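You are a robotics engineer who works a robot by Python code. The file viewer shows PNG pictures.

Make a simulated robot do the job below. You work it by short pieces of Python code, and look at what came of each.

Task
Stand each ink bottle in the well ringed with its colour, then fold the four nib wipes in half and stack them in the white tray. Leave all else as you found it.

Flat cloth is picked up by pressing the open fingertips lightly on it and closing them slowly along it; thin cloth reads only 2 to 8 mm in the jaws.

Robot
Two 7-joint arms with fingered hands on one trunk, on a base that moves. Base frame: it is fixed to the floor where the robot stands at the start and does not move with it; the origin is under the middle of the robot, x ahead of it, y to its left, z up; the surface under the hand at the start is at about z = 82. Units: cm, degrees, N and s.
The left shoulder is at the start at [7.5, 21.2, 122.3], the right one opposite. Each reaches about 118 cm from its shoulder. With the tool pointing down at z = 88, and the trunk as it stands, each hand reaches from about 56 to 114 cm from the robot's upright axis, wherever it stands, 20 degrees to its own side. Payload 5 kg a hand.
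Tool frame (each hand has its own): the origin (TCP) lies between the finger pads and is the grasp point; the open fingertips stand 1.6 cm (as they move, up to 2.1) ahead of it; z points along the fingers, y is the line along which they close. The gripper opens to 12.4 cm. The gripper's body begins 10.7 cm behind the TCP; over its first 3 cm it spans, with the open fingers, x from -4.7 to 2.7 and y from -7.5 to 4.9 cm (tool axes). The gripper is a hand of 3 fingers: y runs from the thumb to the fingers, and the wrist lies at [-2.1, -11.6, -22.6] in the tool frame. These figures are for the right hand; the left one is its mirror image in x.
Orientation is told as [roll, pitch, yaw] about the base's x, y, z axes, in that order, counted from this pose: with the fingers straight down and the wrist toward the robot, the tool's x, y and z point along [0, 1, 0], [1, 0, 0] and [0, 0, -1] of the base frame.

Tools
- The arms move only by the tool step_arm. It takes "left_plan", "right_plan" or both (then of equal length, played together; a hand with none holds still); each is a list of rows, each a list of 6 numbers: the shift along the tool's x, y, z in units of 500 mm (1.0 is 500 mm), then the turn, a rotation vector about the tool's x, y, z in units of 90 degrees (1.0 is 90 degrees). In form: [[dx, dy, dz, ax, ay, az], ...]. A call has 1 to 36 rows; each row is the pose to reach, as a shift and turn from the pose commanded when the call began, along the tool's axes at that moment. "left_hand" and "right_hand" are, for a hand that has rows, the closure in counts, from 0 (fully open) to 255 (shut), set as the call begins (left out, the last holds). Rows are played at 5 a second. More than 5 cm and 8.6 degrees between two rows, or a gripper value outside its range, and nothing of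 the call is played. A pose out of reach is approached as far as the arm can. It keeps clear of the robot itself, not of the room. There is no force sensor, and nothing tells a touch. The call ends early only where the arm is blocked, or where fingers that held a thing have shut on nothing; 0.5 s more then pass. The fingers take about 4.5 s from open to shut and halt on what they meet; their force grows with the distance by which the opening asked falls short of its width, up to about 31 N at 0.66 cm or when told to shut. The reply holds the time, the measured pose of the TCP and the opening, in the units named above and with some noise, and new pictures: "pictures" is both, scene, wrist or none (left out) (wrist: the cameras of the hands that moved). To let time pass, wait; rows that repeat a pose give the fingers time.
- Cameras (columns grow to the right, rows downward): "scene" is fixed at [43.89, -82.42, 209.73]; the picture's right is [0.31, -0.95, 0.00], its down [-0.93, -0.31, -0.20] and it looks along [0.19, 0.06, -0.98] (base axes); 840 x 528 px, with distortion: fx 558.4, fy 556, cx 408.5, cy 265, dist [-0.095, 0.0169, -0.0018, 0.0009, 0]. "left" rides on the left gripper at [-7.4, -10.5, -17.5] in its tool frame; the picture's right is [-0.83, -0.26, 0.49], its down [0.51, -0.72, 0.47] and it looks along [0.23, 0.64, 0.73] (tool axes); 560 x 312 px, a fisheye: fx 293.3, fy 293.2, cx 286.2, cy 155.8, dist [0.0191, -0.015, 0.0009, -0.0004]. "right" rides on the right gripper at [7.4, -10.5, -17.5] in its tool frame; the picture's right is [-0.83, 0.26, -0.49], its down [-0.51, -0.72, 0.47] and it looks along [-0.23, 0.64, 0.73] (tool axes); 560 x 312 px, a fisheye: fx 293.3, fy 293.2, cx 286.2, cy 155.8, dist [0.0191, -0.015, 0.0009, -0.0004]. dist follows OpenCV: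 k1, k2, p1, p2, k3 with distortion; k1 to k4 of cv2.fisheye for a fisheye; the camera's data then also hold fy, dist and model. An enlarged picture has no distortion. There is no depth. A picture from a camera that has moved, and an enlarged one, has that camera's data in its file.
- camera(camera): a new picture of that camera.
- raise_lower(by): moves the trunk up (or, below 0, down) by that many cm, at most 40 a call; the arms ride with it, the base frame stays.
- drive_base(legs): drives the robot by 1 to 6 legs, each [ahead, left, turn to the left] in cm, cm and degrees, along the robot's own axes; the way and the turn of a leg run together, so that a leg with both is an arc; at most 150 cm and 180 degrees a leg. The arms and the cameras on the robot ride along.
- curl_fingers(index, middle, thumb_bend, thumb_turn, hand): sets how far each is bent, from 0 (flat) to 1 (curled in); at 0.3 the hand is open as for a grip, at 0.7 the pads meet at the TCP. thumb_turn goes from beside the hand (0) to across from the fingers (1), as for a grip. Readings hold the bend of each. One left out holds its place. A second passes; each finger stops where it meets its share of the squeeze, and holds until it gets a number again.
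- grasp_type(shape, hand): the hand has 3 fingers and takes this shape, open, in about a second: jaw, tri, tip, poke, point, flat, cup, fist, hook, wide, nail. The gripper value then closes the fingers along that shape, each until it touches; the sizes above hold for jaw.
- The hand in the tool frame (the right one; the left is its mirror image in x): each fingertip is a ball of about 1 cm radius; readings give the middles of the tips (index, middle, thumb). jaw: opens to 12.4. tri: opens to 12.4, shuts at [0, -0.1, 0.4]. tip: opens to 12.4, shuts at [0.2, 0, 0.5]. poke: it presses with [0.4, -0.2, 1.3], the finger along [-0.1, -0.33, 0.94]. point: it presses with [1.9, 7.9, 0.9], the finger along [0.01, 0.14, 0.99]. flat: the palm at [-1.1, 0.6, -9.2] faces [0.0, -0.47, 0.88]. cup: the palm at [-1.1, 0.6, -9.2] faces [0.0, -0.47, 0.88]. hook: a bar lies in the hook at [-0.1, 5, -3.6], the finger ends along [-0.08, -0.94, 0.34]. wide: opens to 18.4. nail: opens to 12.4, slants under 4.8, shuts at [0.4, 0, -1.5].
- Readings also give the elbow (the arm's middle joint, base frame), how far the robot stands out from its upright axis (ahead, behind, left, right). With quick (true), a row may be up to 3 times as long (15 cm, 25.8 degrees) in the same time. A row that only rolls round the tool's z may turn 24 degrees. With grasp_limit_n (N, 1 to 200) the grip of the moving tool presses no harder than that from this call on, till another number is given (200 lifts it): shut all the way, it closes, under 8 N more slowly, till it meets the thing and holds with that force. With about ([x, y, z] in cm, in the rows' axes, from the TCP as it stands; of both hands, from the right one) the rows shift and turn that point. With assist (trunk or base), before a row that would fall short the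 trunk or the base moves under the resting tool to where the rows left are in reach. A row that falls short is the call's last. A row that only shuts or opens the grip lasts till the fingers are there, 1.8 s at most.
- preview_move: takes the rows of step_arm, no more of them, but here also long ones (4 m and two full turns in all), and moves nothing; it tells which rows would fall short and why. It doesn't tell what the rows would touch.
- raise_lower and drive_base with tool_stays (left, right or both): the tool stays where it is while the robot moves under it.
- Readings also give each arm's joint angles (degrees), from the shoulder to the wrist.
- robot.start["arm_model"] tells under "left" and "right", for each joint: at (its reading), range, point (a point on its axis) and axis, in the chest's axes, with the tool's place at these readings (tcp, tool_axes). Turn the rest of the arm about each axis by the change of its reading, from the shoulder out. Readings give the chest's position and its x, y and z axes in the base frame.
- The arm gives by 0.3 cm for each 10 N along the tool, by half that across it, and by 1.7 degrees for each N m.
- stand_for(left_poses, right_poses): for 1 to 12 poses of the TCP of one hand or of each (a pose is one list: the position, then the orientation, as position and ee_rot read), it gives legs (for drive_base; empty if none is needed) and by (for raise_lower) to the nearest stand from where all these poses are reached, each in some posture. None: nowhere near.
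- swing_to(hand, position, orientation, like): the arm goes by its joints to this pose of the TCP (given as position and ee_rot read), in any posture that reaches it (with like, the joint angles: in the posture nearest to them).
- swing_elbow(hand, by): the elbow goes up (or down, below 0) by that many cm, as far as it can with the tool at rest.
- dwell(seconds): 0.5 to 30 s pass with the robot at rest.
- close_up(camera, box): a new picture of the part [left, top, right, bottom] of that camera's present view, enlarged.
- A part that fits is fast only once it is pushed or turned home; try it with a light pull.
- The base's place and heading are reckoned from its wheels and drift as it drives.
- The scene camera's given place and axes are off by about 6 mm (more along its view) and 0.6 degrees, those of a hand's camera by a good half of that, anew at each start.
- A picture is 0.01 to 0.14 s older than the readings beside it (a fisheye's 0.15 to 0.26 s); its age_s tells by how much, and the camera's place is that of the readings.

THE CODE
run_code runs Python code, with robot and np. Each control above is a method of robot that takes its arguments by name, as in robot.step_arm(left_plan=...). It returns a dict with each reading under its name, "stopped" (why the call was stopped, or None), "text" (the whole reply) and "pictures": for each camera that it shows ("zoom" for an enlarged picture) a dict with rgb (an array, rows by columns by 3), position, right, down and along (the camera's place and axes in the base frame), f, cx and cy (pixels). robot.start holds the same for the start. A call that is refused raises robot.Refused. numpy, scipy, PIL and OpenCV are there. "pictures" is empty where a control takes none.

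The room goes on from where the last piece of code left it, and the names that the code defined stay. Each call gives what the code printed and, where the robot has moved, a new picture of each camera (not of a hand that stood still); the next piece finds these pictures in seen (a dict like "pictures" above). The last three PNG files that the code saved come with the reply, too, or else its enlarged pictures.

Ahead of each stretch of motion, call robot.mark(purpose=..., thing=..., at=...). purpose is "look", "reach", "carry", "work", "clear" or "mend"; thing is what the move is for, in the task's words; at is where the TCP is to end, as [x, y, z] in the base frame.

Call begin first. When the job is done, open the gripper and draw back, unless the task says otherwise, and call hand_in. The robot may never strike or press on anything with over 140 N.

Request:
begin()

```text
The code runs in /workdir/runs/start0.
time_s: 0.0
left_position: [74.14, -1.68, 97.04]
left_ee_rot: [-0.1, -0.1, -0.2]
left_grip_width: 12.38
left_shape: jaw
left_bend: [0.3, 0.3, 0.3, 0.97]
left_fingertips: [[-0.89, 7.12, 0.4], [1.57, 7.18, 0.54], [-0.05, -7.2, 0.15]]
left_joint angles: [93.5, 26.8, -63.5, 109.8, 37.1, -97.2, 65.7]
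left_elbow: [48.18, 39.91, 105.21]
right_position: [53.59, -58.44, 105.36]
right_ee_rot: [0.3, 0.2, -0.1]
right_grip_width: 12.38
right_shape: jaw
right_bend: [0.3, 0.3, 0.3, 0.97]
right_fingertips: [[0.92, 7.13, 0.38], [-1.57, 7.2, 0.43], [0.08, -7.14, 0.21]]
right_joint angles: [30.0, 139.1, -37.7, 119.3, -23.4, 10.0, 150.2]
right_elbow: [9.4, -54.11, 157.09]
trunk travel left (down, up): [-41.8, 14.5]
robot x, y, heading: [-0.0, -0.11, -0.2]
stands out: [84.0, 26.0, 49.0, 70.0]
chest position: [5.77, -0.0, 123.28]
chest axes: [[0.8795, 0.0001, -0.4758], [-0.0001, 1.0, 0.0], [0.4758, 0.0, 0.8795]]
at 0 s; pictures: scene, right, left
```

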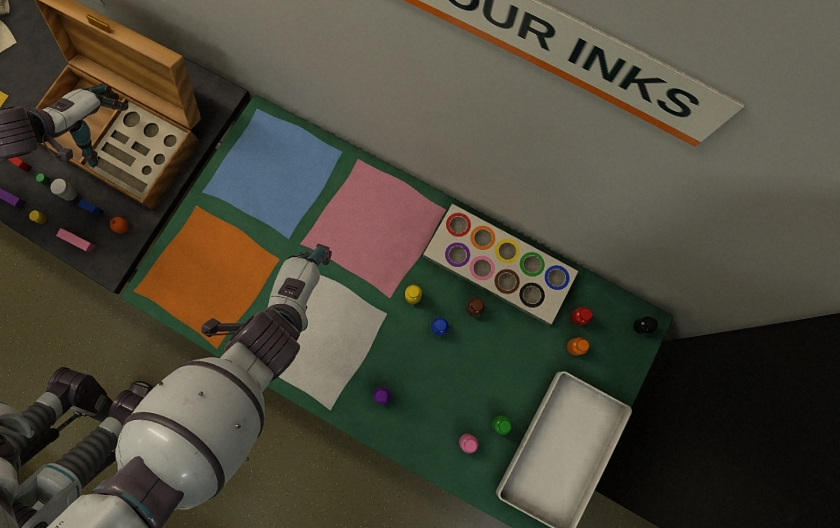

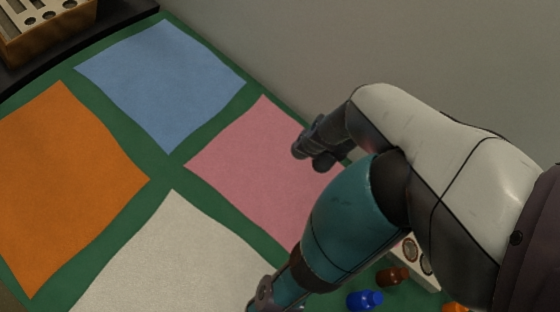

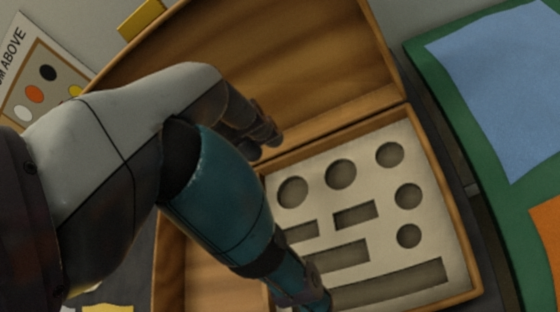

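```python
import json
print({k:(v if k not in('pictures','arm_model','text') else '...') for k,v in robot.start.items()})
print(robot.start['arm_model'])
for k,v in robot.start['pictures'].items():
    print(k,{a:b for a,b in v.items() if a!='rgb'})
from PIL import Image
z1=robot.close_up(camera='scene',box=[400,180,690,370])
z2=robot.close_up(camera='scene',box=[350,330,670,528])
z3=robot.close_up(camera='scene',box=[110,80,470,420])
for i,z in enumerate([z1,z2,z3]):
    p=z['pictures']['zoom']; print({a:b for a,b in p.items() if a!='rgb'},p['rgb'].shape)
    Image.fromarray(p['rgb']).save(f'z{i}.png')
```

```text
{'stopped': None, 'text': '...', 'time_s': 0.0, 'left_position': [74.14, -1.68, 97.04], 'left_ee_rot': [-0.1, -0.1, -0.2], 'left_grip_width': 12.38, 'left_shape': 'jaw', 'left_bend': [0.3, 0.3, 0.3, 0.97], 'left_fingertips': [[-0.89, 7.12, 0.4], [1.57, 7.18, 0.54], [-0.05, -7.2, 0.15]], 'left_joint angles': [93.5, 26.8, -63.5, 109.8, 37.1, -97.2, 65.7], 'left_elbow': [48.18, 39.91, 105.21], 'right_position': [53.59, -58.44, 105.36], 'right_ee_rot': [0.3, 0.2, -0.1], 'right_grip_width': 12.38, 'right_shape': 'jaw', 'right_bend': [0.3, 0.3, 0.3, 0.97], 'right_fingertips': [[0.92, 7.13, 0.38], [-1.57, 7.2, 0.43], [0.08, -7.14, 0.21]], 'right_joint angles': [30.0, 139.1, -37.7, 119.3, -23.4, 10.0, 150.2], 'right_elbow': [9.4, -54.11, 157.09], 'trunk travel left (down, up)': [-41.8, 14.5], 'robot x, y, heading': [-0.0, -0.11, -0.2], 'stands out': [84.0, 26.0, 49.0, 70.0], 'chest position': [5.77, -0.0, 123.28], 'chest axes': [[0.8795, 0.0001, -0.4758], [-0.0001, 1.0, 0.0], [0.4758, 0.0, 0.8795]], 'pictures': '...', 'arm_model': '...'}
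{'left': {'at': [93.46, 26.84, -63.49, 109.84, 37.09, -97.21, 65.66], 'range': [[-66.0, 170.0], [-23.0, 147.0], [-147.0, 147.0], [2.0, 144.0], [-164.0, 164.0], [-115.0, 115.0], [-172.0, 172.0]], 'point': [[2.0, 12.79, 0.0], [2.0, 21.17, 0.0], [14.78, 27.65, 0.77], [45.96, 39.91, 4.27], [50.16, 27.68, 11.01], [51.71, 0.52, 23.73], [56.72, 0.51, 21.45]], 'axis': [[0.0, -1.0, 0.0], [-0.0604, 0.0, 0.9982], [-0.8906, -0.4515, -0.0539], [0.2552, -0.3982, -0.8811], [-0.0518, 0.9043, -0.4237], [-0.3787, -0.4104, -0.8296], [-0.9102, 0.003, 0.4141]], 'slides': [False, False, False, False, False, False, False], 'tcp': [72.65, -1.68, 9.45], 'tool_axes': [[0.0036, 1.0, 0.0006], [0.8785, -0.0034, 0.4778], [0.4778, -0.0012, -0.8785]]}, 'right': {'at': [29.97, 139.12, -37.69, 119.26, -23.44, 9.95, 150.22], 'range': [[-66.0, 170.0], [-23.0, 147.0], [-147.0, 147.0], [2.0, 144.0], [-164.0, 164.0], [-115.0, 115.0], [-172.0, 172.0]], 'point': [[2.0, -12.8, 0.0], [2.0, -21.17, 0.0], [-3.42, -30.57, 9.4], [-12.89, -54.14, 31.51], [1.01, -58.18, 29.72], [29.74, -60.69, 21.38], [34.74, -60.67, 19.08]], 'axis': [[0.0, -1.0, 0.0], [-0.8663, 0.0, -0.4995], [-0.3777, -0.6545, 0.655], [0.2709, 0.5983, 0.7541], [0.9571, -0.0833, -0.2777], [0.2074, 0.866, 0.4551], [0.9076, 0.0031, -0.4197]], 'slides': [False, False, False, False, False, False, False], 'tcp': [50.6, -58.45, 6.99], 'tool_axes': [[-0.0012, 1.0, 0.005], [0.8814, -0.0013, 0.4723], [0.4723, 0.0049, -0.8814]]}}
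scene {'position': array([ 43.89, -82.42, 209.73]), 'right': array([ 0.3117, -0.9502,  0.    ]), 'down': array([-0.9312, -0.3055, -0.199 ]), 'along': array([ 0.1891,  0.062 , -0.98  ]), 'f': 558.4, 'cx': 408.5, 'cy': 265.0, 'fy': 556.0, 'dist': array([-0.095 ,  0.0169, -0.0018,  0.0009,  0.    ]), 'model': 'radial', 'age_s': 0.083}
right {'position': array([ 43.17, -51.15, 122.95]), 'right': array([ 0.2625, -0.8329,  0.4872]), 'down': array([-0.7245, -0.5036, -0.4707]), 'along': array([ 0.6373, -0.2294, -0.7356]), 'f': 293.3, 'cx': 286.2, 'cy': 155.8, 'fy': 293.2, 'dist': array([ 0.0191, -0.015 ,  0.0009, -0.0004]), 'model': 'fisheye', 'age_s': 0.198}
left {'position': array([ 63.55,  -8.95, 114.62]), 'right': array([-0.2641, -0.8297, -0.4918]), 'down': array([-0.7187,  0.5092, -0.4733]), 'along': array([ 0.6431,  0.2285, -0.7308]), 'f': 293.3, 'cx': 286.2, 'cy': 155.8, 'fy': 293.2, 'dist': array([ 0.0191, -0.015 ,  0.0009, -0.0004]), 'model': 'fisheye', 'age_s': 0.249}
{'position': array([ 43.89, -82.42, 209.73]), 'right': array([ 0.3117, -0.9502,  0.    ]), 'down': array([-0.9312, -0.3055, -0.199 ]), 'along': array([ 0.1891,  0.062 , -0.98  ]), 'f': 1498.5, 'cx': 43.3, 'cy': 233.9, 'age_s': 0.083} (526, 840, 3)
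{'position': array([ 43.89, -82.42, 209.73]), 'right': array([ 0.3117, -0.9502,  0.    ]), 'down': array([-0.9312, -0.3055, -0.199 ]), 'along': array([ 0.1891,  0.062 , -0.98  ]), 'f': 1391.6, 'cx': 154.7, 'cy': -163.2, 'age_s': 0.083} (526, 840, 3)
{'position': array([ 43.89, -82.42, 209.73]), 'right': array([ 0.3117, -0.9502,  0.    ]), 'down': array([-0.9312, -0.3055, -0.199 ]), 'along': array([ 0.1891,  0.062 , -0.98  ]), 'f': 828.1, 'cx': 604.0, 'cy': 285.5, 'age_s': 0.083} (526, 840, 3)
at 0 s; pictures: z0.png, z1.png, z2.png
```

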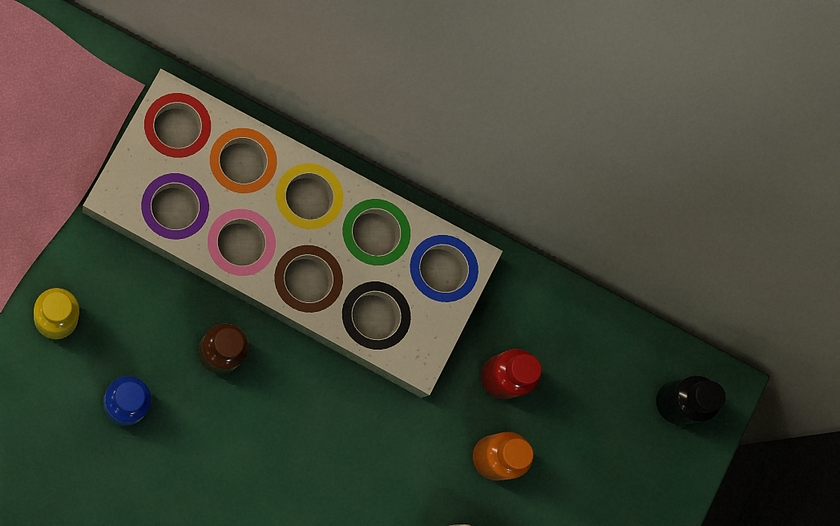

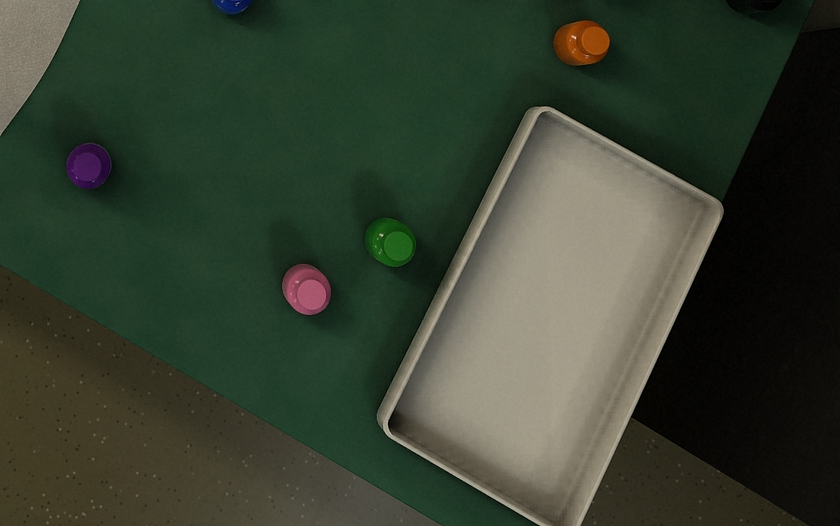

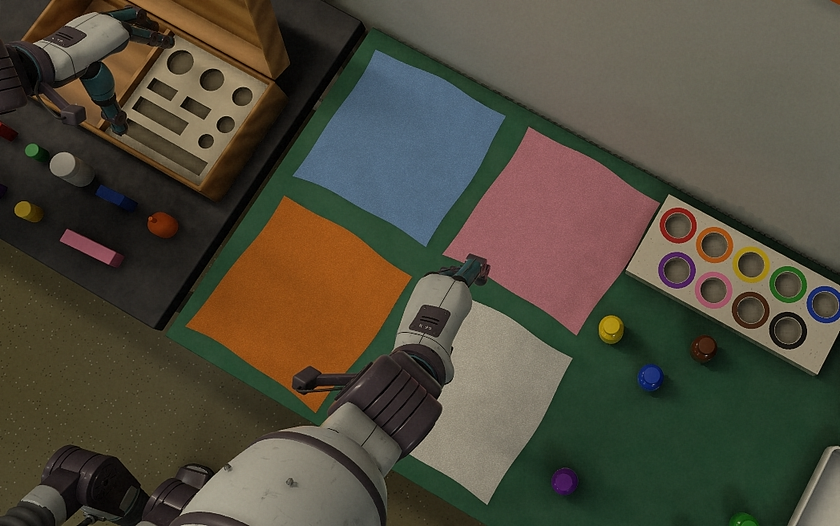

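```python
import cv2
from scipy.spatial.transform import Rotation as Rot
def camK(c):
    return np.array([[c['f'],0,c['cx']],[0,c.get('fy',c['f']),c['cy']],[0,0,1.]])
def camR(c):
    R=np.array([c['right'],c['down'],c['along']],float)
    u,s,vt=np.linalg.svd(R); return u@vt
def ray(c,uv):
    uv=np.array(uv,float).reshape(-1,1,2)
    m=c.get('model')
    if m=='fisheye': n=cv2.fisheye.undistortPoints(uv,camK(c),np.array(c['dist'],float))
    elif m=='radial': n=cv2.undistortPointsIter(uv,camK(c),np.array(c['dist'],float),None,None,(3,50,1e-9))
    else: n=cv2.undistortPoints(uv,camK(c),None)
    n=n.reshape(-1,2); d=np.c_[n,np.ones(len(n))]@camR(c)
    return d/np.linalg.norm(d,axis=1,keepdims=True)
def onz(c,uv,z):
    d=ray(c,uv); p=np.array(c['position'],float)
    r=p+d*((z-p[2])/d[:,2])[:,None]
    return r[0] if np.ndim(uv)==1 else r
def proj(c,P):
    P1=np.array(P,float).reshape(-1,3); q=(P1-np.array(c['position']))@camR(c).T
    m=c.get('model')
    if m=='fisheye':
        r=np.hypot(q[:,0],q[:,1]); th=np.arctan2(r,q[:,2]); k=c['dist']
        td=th*(1+k[0]*th**2+k[1]*th**4+k[2]*th**6+k[3]*th**8)
        n=q[:,:2]*(td/np.maximum(r,1e-9))[:,None]
    else:
        n=q[:,:2]/q[:,2:]
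        if m=='radial':
            k1,k2,p1,p2,k3=c['dist']; x,y=n.T; r2=x*x+y*y; g=1+k1*r2+k2*r2**2+k3*r2**3
            n=np.c_[x*g+2*p1*x*y+p2*(r2+2*x*x), y*g+p1*(r2+2*y*y)+2*p2*x*y]
    uv=n*[c['f'],c.get('fy',c['f'])]+[c['cx'],c['cy']]
    return uv[0] if np.ndim(P)==1 else uv
def tri(obs):
    A=np.zeros((3,3));b=np.zeros(3);L=[]
    for c,uv in obs:
        d=ray(c,uv)[0];M=np.eye(3)-np.outer(d,d);A+=M;b+=M@np.array(c['position']);L.append((M,np.array(c['position'])))
    X=np.linalg.solve(A,b)
    return X,[round(float(np.linalg.norm(M@(X-p))),2) for M,p in L]
def ortho(c,z,xr,yr,s=8,grid=10):
    xs=np.arange(xr[1],xr[0],-1/s); ys=np.arange(yr[1],yr[0],-1/s)
    X,Y=np.meshgrid(xs,ys,indexing='ij'); uv=proj(c,np.c_[X.ravel(),Y.ravel(),np.full(X.size,z)]).reshape(*X.shape,2).astype(np.float32)
    im=cv2.remap(c['rgb'],uv[...,0],uv[...,1],cv2.INTER_CUBIC)
    if grid:
        im=im.copy()
        for x in range(int(np.ceil(xr[0]/grid))*grid,int(xr[1])+1,grid):
            r=int(round((xr[1]-x)*s)); cv2.line(im,(0,r),(8,r),(255,255,0),1); cv2.putText(im,str(x),(10,r+4),0,0.4,(255,255,0),1)
            for y in range(int(np.ceil(yr[0]/grid))*grid,int(yr[1])+1,grid):
                cv2.drawMarker(im,(int(round((yr[1]-y)*s)),r),(0,255,255),cv2.MARKER_CROSS,5,1)
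        for y in range(int(np.ceil(yr[0]/grid))*grid,int(yr[1])+1,grid):
            cc=int(round((yr[1]-y)*s)); cv2.putText(im,str(y),(cc-12,12),0,0.4,(255,255,0),1)
    return im
def save(im,n): Image.fromarray(im).save(n)
np.set_printoptions(precision=2,suppress=True,linewidth=150)
S0=robot.start['pictures']['scene'];R0=robot.start['pictures']['right'];L0=robot.start['pictures']['left']
Z3=z3['pictures']['zoom'];Z1=z1['pictures']['zoom'];Z2=z2['pictures']['zoom']
pairs={'blueFL':((375,50),(165,18)),'blueFR':((505,115),(247,83)),'blueNR':((426,246),(168,154)),'blueNL':((294,177),(74,68)),
'pinkFL':((529,127),(263,94)),'pinkNL':((443,254),(184,166)),'orFL':((286,197),(60,80)),'orFR':((411,276),(150,179)),'orNR':((318,412),(30,299))}
for k,(a,b) in pairs.items(): print(k,*tri([(Z3,a),(R0,b)]))
print(tri([(Z3,(375,50)),(L0,(425,45))]),tri([(Z3,(294,177)),(L0,(511,184))]),tri([(Z3,(286,197)),(L0,(529,209))]))
save(ortho(S0,82,(0,110),(-150,30),s=6),'o.png')
```

```text
blueFL [ 94.59 -25.99  82.44] [0.29, 0.29]
blueFR [ 90.57 -50.17  81.91] [0.22, 0.22]
blueNR [ 65.62 -45.76  83.16] [0.03, 0.03]
blueNL [ 69.88 -22.01  82.96] [0.42, 0.42]
pinkFL [ 89.8  -54.45  82.21] [0.0, 0.0]
pinkNL [ 65.2  -48.82  83.27] [0.0, 0.0]
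orFL [ 66.39 -21.92  82.84] [0.34, 0.34]
orFR [ 60.21 -45.57  83.95] [0.07, 0.07]
orNR [ 35.9  -36.91  75.24] [0.22, 0.22]
(array([ 94.45, -25.99,  83.84]), [0.46, 0.46]) (array([ 70.42, -21.56,  83.11]), [0.71, 0.71]) (array([ 66.97, -21.64,  82.95]), [0.73, 0.73])
at 0 s; pictures: o.png
```

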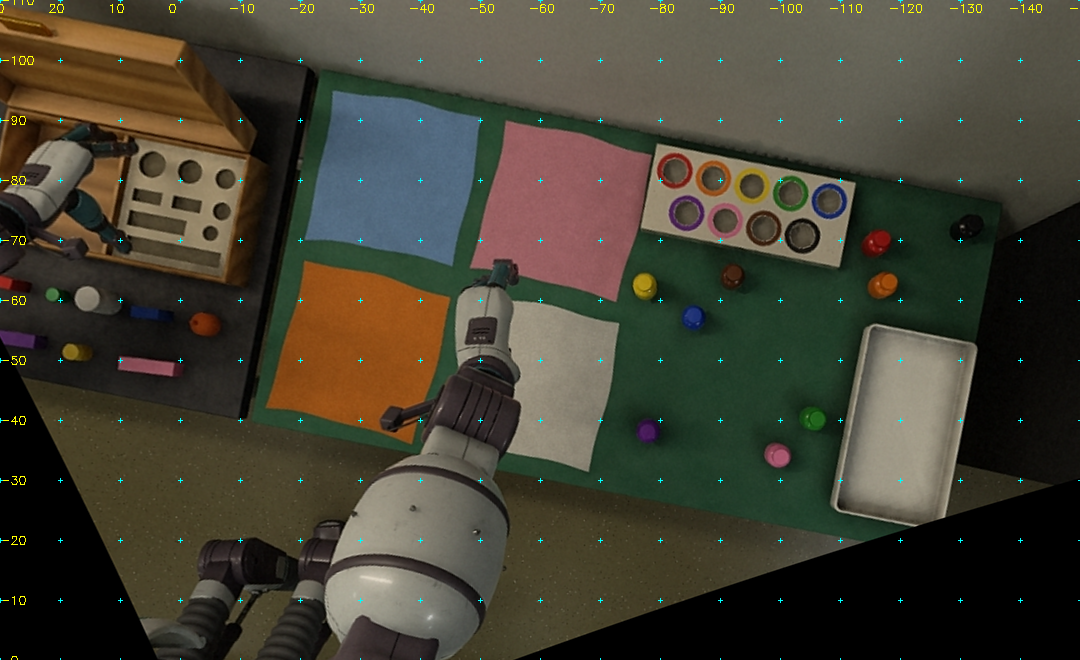

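```python
def zoom(cam,box,name=None):
    p=robot.close_up(camera=cam,box=[int(round(b)) for b in box])['pictures']['zoom']
    if name: save(p['rgb'],name)
    return p
ZA=zoom('scene',[540,280,680,368],'a.png')
ZB=zoom('right',[330,222,490,312],'b.png')
ZC=zoom('scene',[390,262,530,350],'c.png')
```

```text
at 0 s; pictures: a.png, b.png, c.png
```

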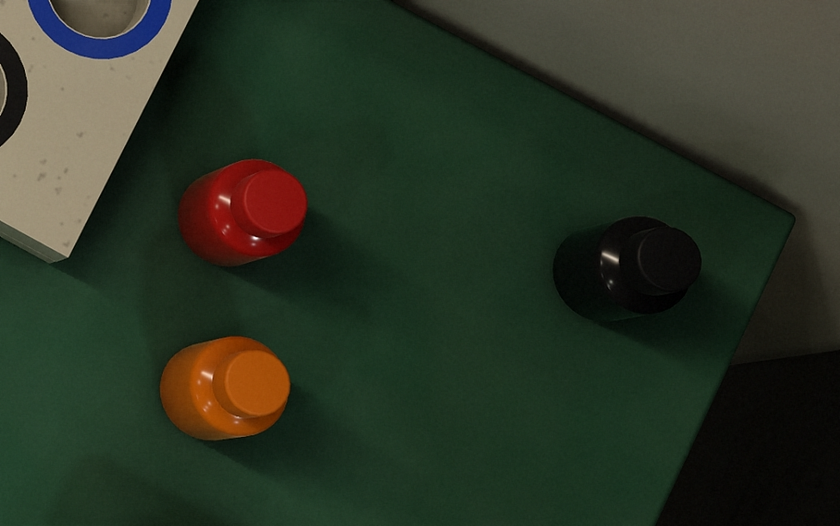

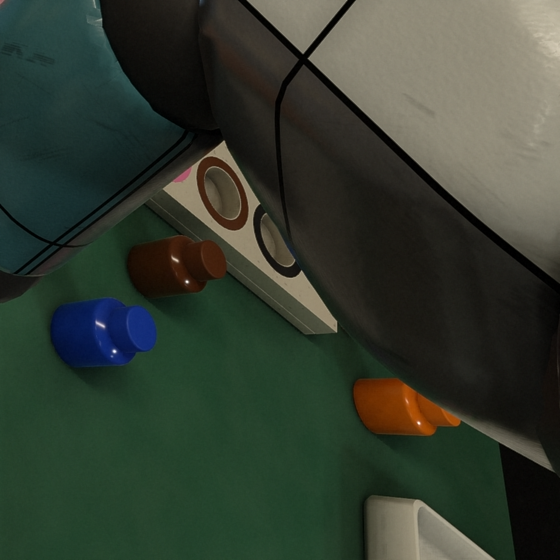

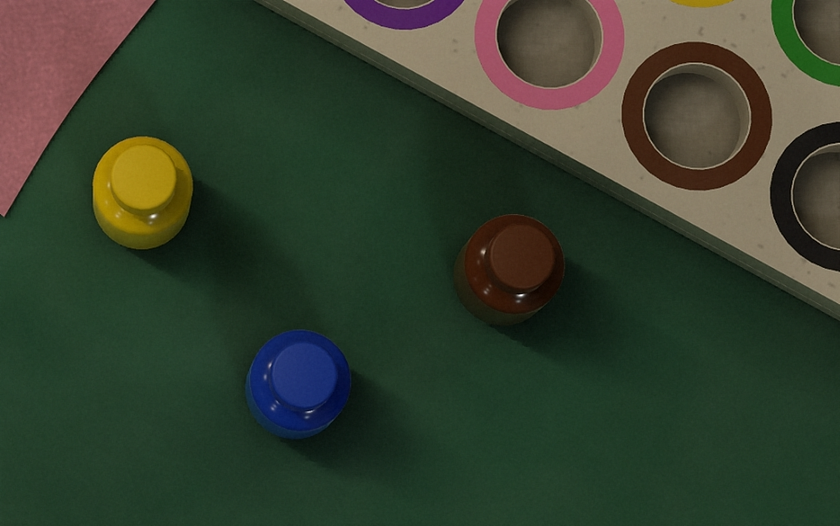

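```python
for z in (ZA,ZB,ZC): print({a:b for a,b in z.items() if a!='rgb'},z['rgb'].shape)
print('blue cap',tri([(ZC,(305,375)),(ZB,(141,328))]))
print('brown cap',tri([(ZC,(523,256)),(ZB,(213,259))]))
print('brown well',tri([(ZC,(697,116)),(ZB,(222.5,193))]))
print('rack corner top',tri([(ZA,(69,257)),(ZB,(336,332))]),'bot',tri([(ZA,(50,263)),(ZB,(305,334))]))
# black: base centre, cap centre
for nm,b,c in (('black',(604,272),(669,259)),('orange',(211,389),(256,384)),('red',(229,215),(275,202))):
    B=onz(ZA,b,82.5)
    hs=np.arange(3,10,0.05); e=[np.linalg.norm(onz(ZA,c,82.5+h)[:2]-B[:2]) for h in hs]
    print(nm,B,hs[np.argmin(e)],min(e))
print('body d',np.linalg.norm(onz(ZC,(93,186),86.5)-onz(ZC,(193,186),86.5)),'cap d',np.linalg.norm(onz(ZC,(111,177),89)-onz(ZC,(175,177),89)))
print('well d',np.linalg.norm(onz(ZC,(644,116),85.5)-onz(ZC,(750,116),85.5)),'ring',np.linalg.norm(onz(ZC,(622,116),85.5)-onz(ZC,(772,116),85.5)))
```

```text
{'position': array([ 43.89, -82.42, 209.73]), 'right': array([ 0.31, -0.95,  0.  ]), 'down': array([-0.93, -0.31, -0.2 ]), 'along': array([ 0.19,  0.06, -0.98]), 'f': 3205.5, 'cx': -758.3, 'cy': -86.5, 'age_s': 0.083} (526, 840, 3)
{'position': array([ 43.17, -51.15, 122.95]), 'right': array([ 0.26, -0.83,  0.49]), 'down': array([-0.72, -0.5 , -0.47]), 'along': array([ 0.64, -0.23, -0.74]), 'f': 710.6, 'cx': -108.8, 'cy': -58.6, 'age_s': 0.198} (560, 560, 3)
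{'position': array([ 43.89, -82.42, 209.73]), 'right': array([ 0.31, -0.95,  0.  ]), 'down': array([-0.93, -0.31, -0.2 ]), 'along': array([ 0.19,  0.06, -0.98]), 'f': 3295.1, 'cx': 113.6, 'cy': 17.9, 'age_s': 0.083} (526, 840, 3)
blue cap (array([ 57.22, -85.51,  87.64]), [0.39, 0.39])
brown cap (array([ 63.96, -91.89,  87.49]), [0.36, 0.36])
brown well (array([ 71.76, -96.97,  84.16]), [0.32, 0.32])
rack corner top (array([  65.62, -109.44,   83.89]), [0.41, 0.41]) bot (array([  65.6 , -109.35,   81.26]), [0.41, 0.41])
black [  71.49 -130.15   82.5 ] 5.89999999999999 0.03619773585030228
orange [  62.19 -116.53   82.5 ] 5.599999999999991 0.11417380709764671
red [  69.05 -115.46   82.5 ] 5.649999999999991 0.11539391992475884
body d 3.7769937431728615 cap d 2.369536798383781
well d 4.053433048235468 ring 5.735990162597837
at 0 s; pictures: none, as the robot has not moved
```

```python
def bright(im,g=0.55): return (255*(im/255.)**g).astype(np.uint8)
ZD=zoom('scene',[480,250,840,528]); save(bright(ZD['rgb']),'a.png')
ZE=zoom('scene',[0,0,280,220]); save(bright(ZE['rgb'],0.7),'b.png')
ZF=zoom('left',[200,0,560,312]); save(bright(ZF['rgb'],0.7),'c.png')
```

```text
at 0 s; pictures: a.png, b.png, c.png
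```

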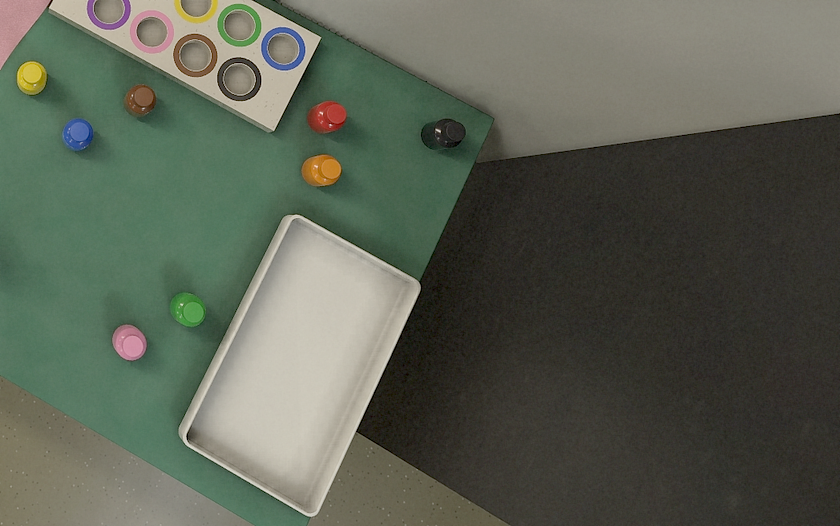

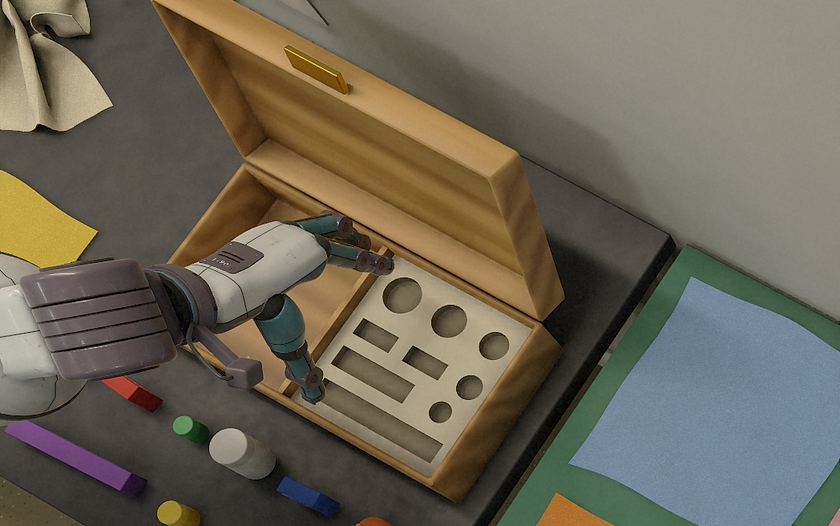

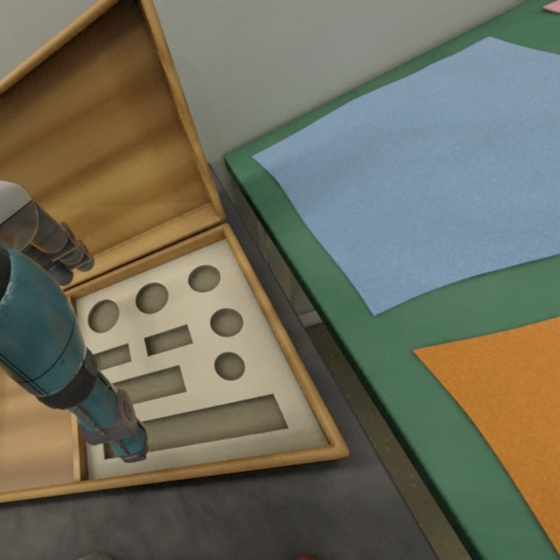

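```python
ZG=zoom('right',[420,222,560,312]); save(bright(ZG['rgb']),'a.png')
print('box rim near right',tri([(ZE,(433,487)),(ZF,(348,453))]))
print('box rim far right',tri([(ZE,(541,323)),(ZF,(229,226))]))
print('table FL',tri([(ZE,(688,243)),(ZF,(224,157))]))
print('tray corner', tri([(ZD,(297,217)),(ZB,(417,503))]))
c=onz(ZD,[(494,119),(308,525),(0,377),(480,162),(839,114),(359,431),(507,524)],82); print(c)
c2=onz(ZE,[(688,243)],82);print(c2, np.degrees(np.arctan2(*(c2[0]-c[0])[:2])))
print(np.degrees(np.arctan2(*(c[2]-c[1])[:2])), np.degrees(np.arctan2((c[0]-c[1])[1],(c[0]-c[1])[0])))
ZH=zoom('scene',[420,190,600,330],'b.png')
ZI=zoom('scene',[480,360,660,528],'c.png')
```

```text
box rim near right (array([ 62.58, -12.08,  88.95]), [0.72, 0.72])
box rim far right (array([ 82.  , -15.9 ,  89.92]), [0.17, 0.17])
table FL (array([ 98.51, -23.88,  82.83]), [0.3, 0.3])
tray corner (array([  55.95, -114.92,   84.67]), [0.5, 0.5])
[[  76.03 -137.06   82.  ]
 [  20.6  -126.46   82.  ]
 [  25.15  -85.51   82.  ]
 [  69.95 -136.56   82.  ]
 [  90.84 -180.09   82.  ]
 [  32.96 -129.7    82.  ]
 [  28.24 -149.4    82.  ]]
[[ 98.6  -23.72  82.  ]] 11.2618279314915
6.344587286100137 -10.8262974513163
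at 0 s; pictures: a.png, b.png, c.png
```

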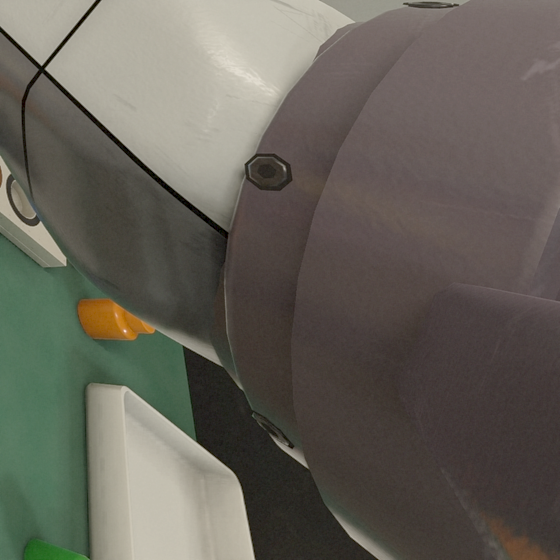

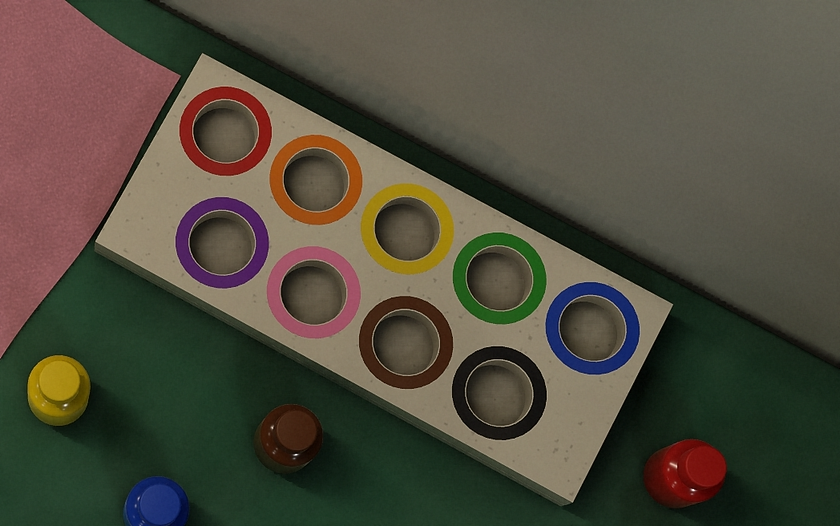

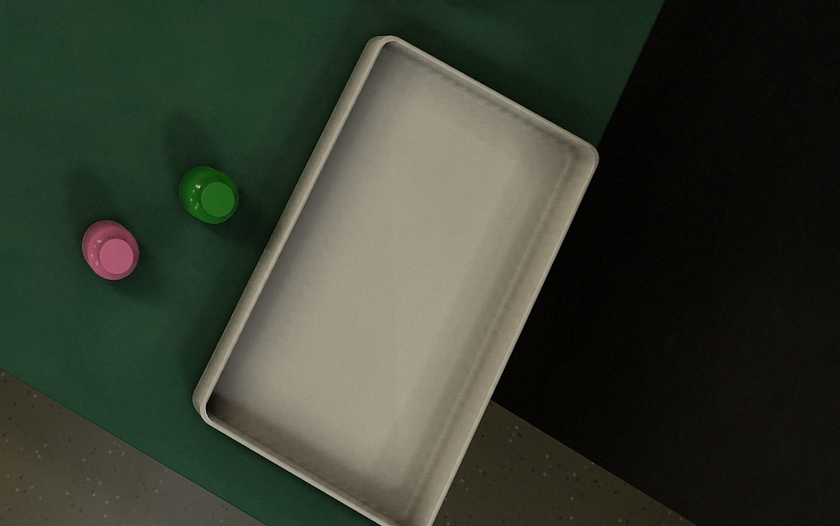

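```python
TH=np.radians(-11.2); EU=np.array([np.cos(TH),np.sin(TH),0]); EV=np.array([-np.sin(TH),np.cos(TH),0])
def uv_(P): P=np.array(P,float); return np.stack([P@EU,P@EV,P[...,2]],-1)
def xy_(u,v,z): return u*EU+v*EV+np.array([0,0,z])
ZJ=zoom('left',[420,60,520,160]); save(bright(ZJ['rgb']),'a.png')
print('wall foot',uv_(onz(ZF,[(310,325),(310,314)],0)),uv_(onz(ZF,[(310,314)],8)))
print('table',uv_(onz(ZD,[(494,119),(308,525),(0,377)],82)),uv_(onz(ZE,(688,243),82)),uv_(onz(Z3,(167,334),82)))
from scipy.optimize import least_squares
from scipy.ndimage import map_coordinates, gaussian_filter
def fit_circle(c,P0,r0,z,span=0.3,angs=None,show=None,freeR=True):
    im=np.stack([gaussian_filter(c['rgb'][...,i].astype(float),0.8) for i in range(3)],-1)
    P=np.array(P0[:2],float); r=r0
    an=np.radians(np.arange(0,360,4)) if angs is None else np.radians(angs)
    for it in range(3):
        ts=np.linspace(-span,span,41); pts=[];w=[]
        for a in an:
            d=np.array([np.cos(a),np.sin(a)]); Q=P+np.outer(r+ts,d); q=proj(c,np.c_[Q,np.full(len(Q),z)])
            v=np.stack([map_coordinates(im[...,i],[q[:,1],q[:,0]],order=1,mode='nearest') for i in range(3)],-1)
            g=np.linalg.norm(np.gradient(v,axis=0),axis=1); k=np.argmax(g); pts.append(Q[k]); w.append(g[k])
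        pts=np.array(pts)
        f=lambda p:np.hypot(*(pts-p[:2]).T)-(p[2] if freeR else r0)
        s=least_squares(f,[*P,r],loss='cauchy',f_scale=0.02); P=s.x[:2]; r=s.x[2] if freeR else r0; span=max(span*0.6,0.12)
    if show is not None:
        for q in proj(c,np.c_[pts,np.full(len(pts),z)]): cv2.circle(show,(int(round(q[0])),int(round(q[1]))),1,(0,255,255),-1)
    return np.array([*P,z]),r,float(np.median(abs(s.fun)))
ZT=82.0; ZR=84.7; HB=5.9
wpx={'red':(225,131),'orange':(316,180),'yellow':(407,229),'green':(499,278),'blue':(592,328),'purple':(222,243),'pink':(313,292),'brown':(406,342),'black':(499,393)}
W={}
for k,p in wpx.items():
    P,r,e=fit_circle(ZH,onz(ZH,p,ZR),2.87,ZR); W[k]=P; print(k,P,uv_(P),round(r,3),round(e,3))
ZK=zoom('scene',[340,360,460,440])
cpx={'black':(ZA,(669,259)),'orange':(ZA,(256,384)),'red':(ZA,(275,202)),'yellow':(ZC,(143,177)),'blue':(ZC,(305,375)),'brown':(ZC,(523,256)),'green':(ZI,(217,199)),'pink':(ZI,(116,256)),'purple':(Z2,(87,166))}
B={}
for k,(c,p) in cpx.items():
    P0=onz(c,p,ZT+HB)
    if k=='purple': c=ZK
    P,r,e=fit_circle(c,P0,1.2,ZT+HB,span=0.15); B[k]=P; print(k,P0,P,uv_(P),round(r,3),round(e,3))
print('tray rim',uv_(onz(ZD,[(291,211),(423,284),(316,520),(181,440)],85)))
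cl={'blue':[(375,50),(505,115),(426,246),(294,177)],'pink':[(529,127),(659,204),(577,334),(443,254)],'orange':[(286,197),(411,276),(318,412),(187,326)],'white':[(573,357),(488,504)]}
for k,p in cl.items(): print(k,uv_(onz(Z3,p,82.2))[:,:2].tolist())
```

```text
wall foot [[102.24 -18.94   0.  ]
 [105.88 -20.66   0.  ]] [[102.96 -18.97   8.  ]]
table [[ 101.2  -119.68   82.  ]
 [  44.77 -120.05   82.  ]
 [  41.28  -78.99   82.  ]] [101.33  -4.12  82.  ] [41.63 -4.14 82.  ]
red [ 80.76 -82.5   84.7 ] [ 95.25 -65.25  84.7 ] 2.901 0.007
orange [ 79.51 -88.8   84.7 ] [ 95.25 -71.67  84.7 ] 2.9 0.01
yellow [ 78.27 -95.09  84.7 ] [ 95.25 -78.08  84.7 ] 2.897 0.012
green [  77.04 -101.39   84.7 ] [ 95.26 -84.49  84.7 ] 2.895 0.011
blue [  75.8  -107.68   84.7 ] [ 95.27 -90.91  84.7 ] 2.896 0.007
purple [ 73.85 -84.42  84.7 ] [ 88.84 -68.47  84.7 ] 2.899 0.007
pink [ 72.61 -90.72  84.7 ] [ 88.85 -74.89  84.7 ] 2.904 0.011
brown [ 71.37 -97.01  84.7 ] [ 88.85 -81.3   84.7 ] 2.894 0.01
black [  70.13 -103.3    84.7 ] [ 88.86 -87.71  84.7 ] 2.895 0.008
black [  71.57 -130.35   87.9 ] [  71.58 -130.36   87.9 ] [  95.54 -113.97   87.9 ] 1.212 0.011
orange [  62.12 -116.64   87.9 ] [  62.19 -116.66   87.9 ] [  83.67 -102.36   87.9 ] 1.214 0.011
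red [  69.01 -115.6    87.9 ] [  69.05 -115.59   87.9 ] [ 90.19 -99.97  87.9 ] 1.207 0.009
yellow [ 61.98 -77.65  87.9 ] [ 61.99 -77.64  87.9 ] [ 75.89 -64.12  87.9 ] 1.199 0.006
blue [ 56.82 -85.62  87.9 ] [ 56.82 -85.56  87.9 ] [ 72.36 -72.9   87.9 ] 1.183 0.012
brown [ 63.56 -91.99  87.9 ] [ 63.54 -91.94  87.9 ] [ 80.19 -77.85  87.9 ] 1.182 0.011
green [  40.35 -105.14   87.9 ] [  40.36 -105.16   87.9 ] [ 60.02 -95.32  87.9 ] 1.196 0.007
pink [ 34.33 -99.37  87.9 ] [ 34.33 -99.37  87.9 ] [ 52.98 -90.81  87.9 ] 1.197 0.012
purple [ 38.39 -78.15  87.9 ] [ 38.33 -78.18  87.9 ] [ 52.78 -69.25  87.9 ] 1.186 0.012
tray rim [[  76.99 -100.98   85.  ]
 [  77.02 -119.22   85.  ]
 [  46.06 -119.52   85.  ]
 [  46.12 -101.42   85.  ]]
blue [[97.83602773266749, -6.693217429905691], [98.54020238871468, -31.488700336175512], [73.35827623465998, -31.87668031106435], [72.67200357109398, -7.248412035827382]]
pink [[98.66765046548767, -35.97641738467085], [97.58022841855315, -60.77741222816379], [72.87923295175972, -59.74382266476469], [73.56800243207005, -34.911846995084744]]
orange [[69.22977019893938, -7.998423496844098], [68.05840929556008, -32.3864212806924], [43.11259607860086, -31.285092334324368], [44.21426034667903, -6.2330868734607945]]
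white [[69.46589821668715, -60.98202096024995], [44.16670260641659, -60.856463302171754]]
at 0 s; pictures: a.png
```

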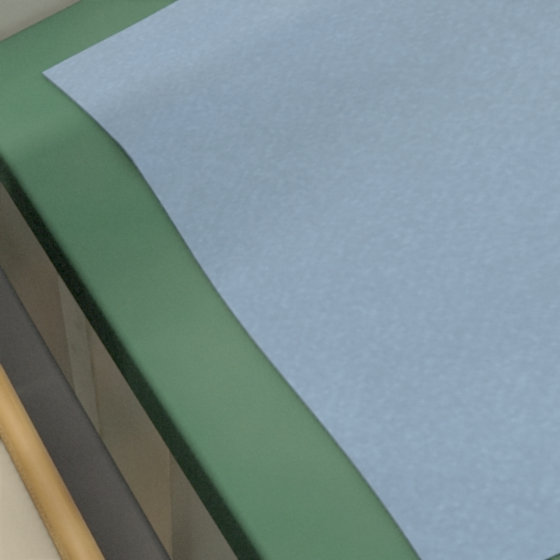

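```python
from scipy.spatial.transform import Slerp
from scipy.interpolate import CubicSpline, PchipInterpolator
RZ0=np.array([[0,1,0],[1,0,0],[0,0,-1.]]).T
def R_of(e): return Rot.from_euler('xyz',e,degrees=True).as_matrix()@RZ0
def e_of(R): return Rot.from_matrix(R@RZ0.T).as_euler('xyz',degrees=True)
def Rt(yaw,pitch=0,roll=0): return R_of([roll,pitch,yaw+np.degrees(TH)])
def Rz(d): return Rot.from_euler('z',d,degrees=True).as_matrix()
last=dict(robot.start)
CMD={h:(np.array(last[h+'_position'],float),R_of(last[h+'_ee_rot'])) for h in('left','right')}
def meas(h,r=None):
    r=r or last; return np.array(r[h+'_position'],float),R_of(r[h+'_ee_rot'])
def rows_of(start,poses):
    p0,R0=start
    return [[*(R0.T@(p-p0)/50),*(Rot.from_matrix(R0.T@R).as_rotvec(degrees=True)/90)] for p,R in poses]
def dense(start,wps,blend=3.0):
    # polyline with rounded corners; returns samples of position and rotation
    P=[start[0]]+[np.array(w[0],float) for w in wps]; Rs=[start[1]]+[w[1] for w in wps]
    rv=[np.zeros(3)]+[Rot.from_matrix(R@Rs[0].T).as_rotvec(degrees=True) for R in Rs[1:]]
    X=np.c_[np.array(P),np.array(rv)*0.55]
    pts=[X[0]]
    for i in range(1,len(X)-1):
        a=X[i]-X[i-1];b=X[i+1]-X[i];la=np.linalg.norm(a);lb=np.linalg.norm(b)
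        if la<1e-6 or lb<1e-6: continue
        bl=wps[i-1][2] if len(wps[i-1])>2 else blend
        A=X[i]-a/la*min(bl,la*(1 if i==1 else .5));Bq=X[i]+b/lb*min(bl,lb*(1 if i==len(X)-2 else .5))
        for t in np.linspace(0,1,15): pts.append((1-t)**2*A+2*t*(1-t)*X[i]+t*t*Bq)
    pts.append(X[-1]); pts=np.array(pts)
    s=np.r_[0,np.cumsum(np.linalg.norm(np.diff(pts,axis=0),axis=1))]
    return pts,s,Rs[0]
def prof(L,vmax,acc,n=None):
    if n is None:
        T=L/vmax+vmax/acc if L>vmax**2/acc else 2*np.sqrt(L/acc)
        n=max(1,int(np.ceil(T)))
    ta=min(vmax/acc,n/2); t=np.arange(1,n+1.); v=1/(n-ta)
    return np.where(t<ta,v*t*t/(2*ta),np.where(t>n-ta,1-v*(n-t)**2/(2*ta),v*(t-ta/2)))
def sample(d,f):
    pts,s,R0=d; out=[]
    for q in f*s[-1]:
        x=np.array([np.interp(q,s,pts[:,i]) for i in range(6)])
        out.append((x[:3],Rot.from_rotvec(x[3:]/0.55,degrees=True).as_matrix()@R0))
    return out
def plan(starts,wp,vmax=4.0,acc=1.2,n=None,blend=3.0):
    D={h:dense(starts[h],w,blend) for h,w in wp.items()}
    f=prof(max(max(d[1][-1] for d in D.values()),1e-3),vmax,acc,n)
    return {h:sample(d,f) for h,d in D.items()}
def status(r,hs=('left','right')):
    for h in hs: print(h,'uv',uv_(r[h+'_position']),'rot',r[h+'_ee_rot'],'w',r[h+'_grip_width'],'q',r[h+'_joint angles'],'elb',uv_(r[h+'_elbow']),'tips',r[h+'_fingertips'])
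    print('t',r['time_s'],'stopped',r['stopped'],'base',r['robot x, y, heading'],'chest',r['chest position'])
def play(P,grip=None,quiet=False,**kw):
    global last
    a={h+'_plan':rows_of(CMD[h],p) for h,p in P.items()}
    for h,g in (grip or {}).items(): a[h+'_hand']=int(round(g))
    r=robot.step_arm(**a,**kw); last=r
    for h,p in P.items():
        CMD[h]=p[-1]
        if r['stopped']: CMD[h]=meas(h)
    if r['stopped']: print('STOPPED',r['text'])
    if not quiet: status(r,P.keys())
    return r
def go(wp,grip=None,vmax=4.0,acc=1.2,n=None,blend=3.0,hold=0,**kw):
    P=plan(CMD,wp,vmax,acc,n,blend)
    for h in P: P[h]=P[h]+[P[h][-1]]*hold
    return play(P,grip,**kw)
def base_pose(r=None): return np.array((r or last)['robot x, y, heading'],float)
def to_now(stand,p,R):
    # pose as it would be relative to the robot at stand (u,v,heading rel. table), moved to the present base
    b=base_pose(); s=xy_(stand[0],stand[1],0); M=Rz(b[2]-(stand[2]+np.degrees(TH)))
    return M@(p-s)+np.array([b[0],b[1],0]),M@R
stA=(5,-65,0)
T=[(B['brown']+[0,0,10],Rt(60)),(B['brown'],Rt(60)),(W['brown']+[0,0,3],Rt(60)),(B['purple'],Rt(60)),(W['red']+[0,0,3],Rt(60)),(W['blue']+[0,0,3],Rt(60)),(B['black'],Rt(-50)),(B['pink'],Rt(60))]
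r=robot.preview_move(right_plan=rows_of(CMD['right'],[to_now(stA,*t) for t in T])); print(r['text']); print(r.keys())
```

```text
right hand would fall short: row 4, 5, 6, 7, 8 (row 4: joint 2, 7 at its end (1 is at the shoulder); short by 18.0 cm and 1.0 degrees; another posture of the arm reaches the last pose; with assist the robot looks for a place from which the rows are in reach)
right fingertips at the last pose, as now bent (base frame): [[50.7, -19.5, 87.5], [52.9, -20.7, 87.4], [44.2, -32.3, 87.7]]
dict_keys(['stopped', 'text', 'right hand would fall short', 'right fingertips at the last pose, as now bent (base frame)', 'pictures'])
at 0 s; pictures: scene
```

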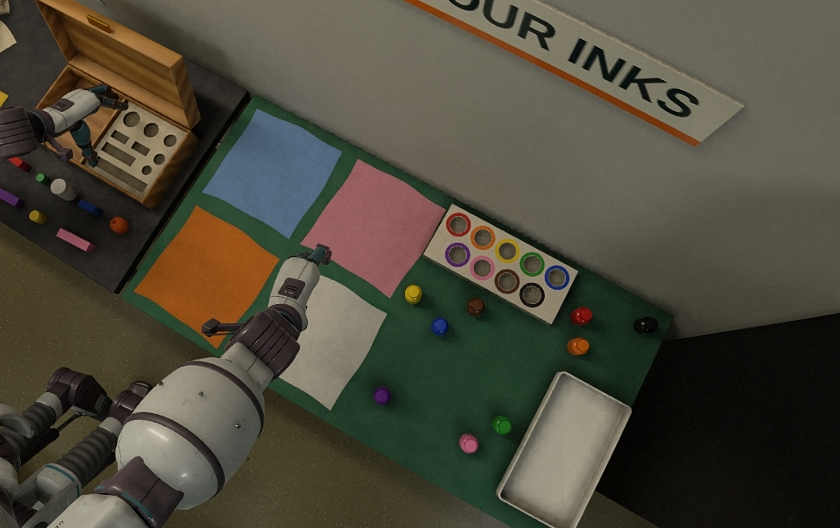

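```python
AM=robot.start['arm_model']
def fk_c(h,q,full=False):
    m=AM[h]; R=np.eye(3); t=np.zeros(3); pts=[];axs=[]
    for i in range(7):
        a=np.array(m['axis'][i]);a=a/np.linalg.norm(a);p=np.array(m['point'][i])
        pts.append(R@p+t);axs.append(R@a)
        th=np.radians(q[i]-m['at'][i]);K=np.array([[0,-a[2],a[1]],[a[2],0,-a[0]],[-a[1],a[0],0]])
        Ri=np.eye(3)+np.sin(th)*K+(1-np.cos(th))*K@K
        t=R@(p-Ri@p)+t; R=R@Ri
    P=R@np.array(m['tcp'])+t; Q=R@np.array(m['tool_axes']).T
    return (P,Q,np.array(pts),np.array(axs)) if full else (P,Q)
CH0=np.array(robot.start['chest position'])-[0,-0.0,0]; CR0=np.array(robot.start['chest axes']).T
def chest_at(stand,dz=0):
    M=Rz(stand[2]+np.degrees(TH)); return xy_(stand[0],stand[1],dz)+M@CH0, M@CR0
def ik(h,ch,p,R,q0,w=0.0,qref=None,it=60):
    pc=ch[1].T@(p-ch[0]);Rc=ch[1].T@R; rg=np.array(AM[h]['range']); q=np.array(q0,float); mid=rg.mean(1);half=(rg[:,1]-rg[:,0])/2
    for k in range(it):
        P,Q,pts,axs=fk_c(h,q,True)
        e=np.r_[pc-P,30*Rot.from_matrix(Rc@Q.T).as_rotvec()]
        J=np.r_[np.cross(axs,P-pts).T,30*axs.T]
        Ji=J.T@np.linalg.inv(J@J.T+1.0*np.eye(6))
        dq=Ji@e
        if w and k<it-6:
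            x=(q-mid)/half; dq=dq+(np.eye(7)-np.linalg.pinv(J)@J)@(-w*x**3)
        dq=np.degrees(dq); m=abs(dq).max()
        if m>12: dq*=12/m
        q=np.clip(q+dq,rg[:,0],rg[:,1])
        if not w and np.linalg.norm(e)<0.01: break
    P,Q,pts,axs=fk_c(h,q,True)
    err=np.linalg.norm(np.r_[pc-P,30*Rot.from_matrix(Rc@Q.T).as_rotvec()])
    return q,err,(ch[1]@pts.T).T+ch[0]
def margin(h,q): rg=np.array(AM[h]['range']); return float(np.minimum(q-rg[:,0],rg[:,1]-q).min())
rng=np.random.default_rng(0)
def branches(h,ch,p,R,n=30):
    rg=np.array(AM[h]['range']); out=[]
    for i in range(n):
        q,e,pts=ik(h,ch,p,R,rng.uniform(rg[:,0],rg[:,1]),w=0.5,it=70)
        if e<0.1 and all(abs(q-o[0]).max()>15 for o in out): out.append((q,pts))
    return out
ch=chest_at(stA)
for q,pts in branches('right',ch,B['brown']+[0,0,8],Rt(60)):
    print(q.round(),'m',round(margin('right',q)),'elbow',uv_(pts[3]))
    qq=q
    for t in T[1:]:
        qq,e,pp=ik('right',ch,*t,qq,w=0.3,it=50); print('     ',qq.round(),round(e,2),'m',round(margin('right',qq)),uv_(pp[3]))
```

```text
[ 96.  48. -64. 101. -96.  65. 168.] m 4 elbow [  45.06 -119.4   110.53]
      [  86.   46.  -59.  100. -102.   63.  165.] 0.0 m 7 [  43.5  -118.21  104.56]
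      [ 97.  43. -71.  83. -90.  58. 153.] 0.0 m 19 [  47.66 -116.39  109.91]
      [  42.   22.  -22.  140. -134.  102.  172.] 0.24 m 0 [  26.38 -102.65   79.46]
      [ 99.  24. -71.  68. -97.  59. 157.] 0.0 m 15 [  55.55 -102.47  108.72]
      [102.  42. -76.  66. -77.  60. 135.] 0.0 m 37 [  49.21 -115.56  112.72]
      [  67.   13.    9.   84. -164.   84.  172.] 28.91 m 0 [ 44.42 -97.37  88.28]
      [  28.   70.   -8.  136. -101.   63.  164.] 0.0 m 8 [  15.9  -130.82  105.1 ]
[ 91.  46. -58. 101.  82. -69. -12.] m 43 elbow [  44.95 -118.49  107.99]
      [ 84.  45. -56. 100.  77. -65. -16.] 0.0 m 44 [  43.34 -117.77  103.52]
      [ 86.  39. -53.  83.  80. -68. -28.] 0.0 m 47 [  46.79 -113.87  103.34]
      [ 78.  53. -65. 140.  55. -67.  20.] 0.0 m 4 [  37.26 -122.44  102.98]
      [ 92.  21. -57.  68.  73. -66. -25.] 0.0 m 44 [  54.57 -100.32  104.06]
      [ 88.  36. -47.  66.  83. -73. -44.] 0.0 m 42 [  48.62 -112.16  104.33]
      [ 88.  46. -52.  75.  31. -84.  69.] 0.0 m 31 [  44.04 -118.48  106.07]
      [ 56.  84. -44. 136.  82. -47. -13.] 0.0 m 8 [  18.53 -133.42  116.59]
[-42. 134.  58. 101. 112. -35. -17.] m 13 elbow [  46.44 -118.55  132.49]
      [-47. 136.  55. 100. 109. -28. -18.] 0.0 m 11 [  48.14 -117.57  129.24]
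      [-54. 138.  64.  83. 120. -36. -35.] 0.0 m 9 [  50.33 -115.55  125.44]
      [-39. 135.  45. 140.  41. -32.  59.] 0.0 m 4 [  46.58 -118.01  133.67]
      [-43. 147.  36.  75. -13.  21. 125.] 23.14 m 0 [  52.52 -110.47  132.89]
      [-45. 147.  37.  66. -12.  38. 107.] 0.76 m 0 [  52.95 -110.42  131.26]
      [-44. 137.  42.  75.  71. -55.  94.] 0.0 m 10 [  48.47 -116.81  130.76]
      [-10. 105.  14. 136.  86. -27. -10.] 0.0 m 8 [  23.66 -132.09  130.62]
at 0 s; pictures: none, as the robot has not moved
```

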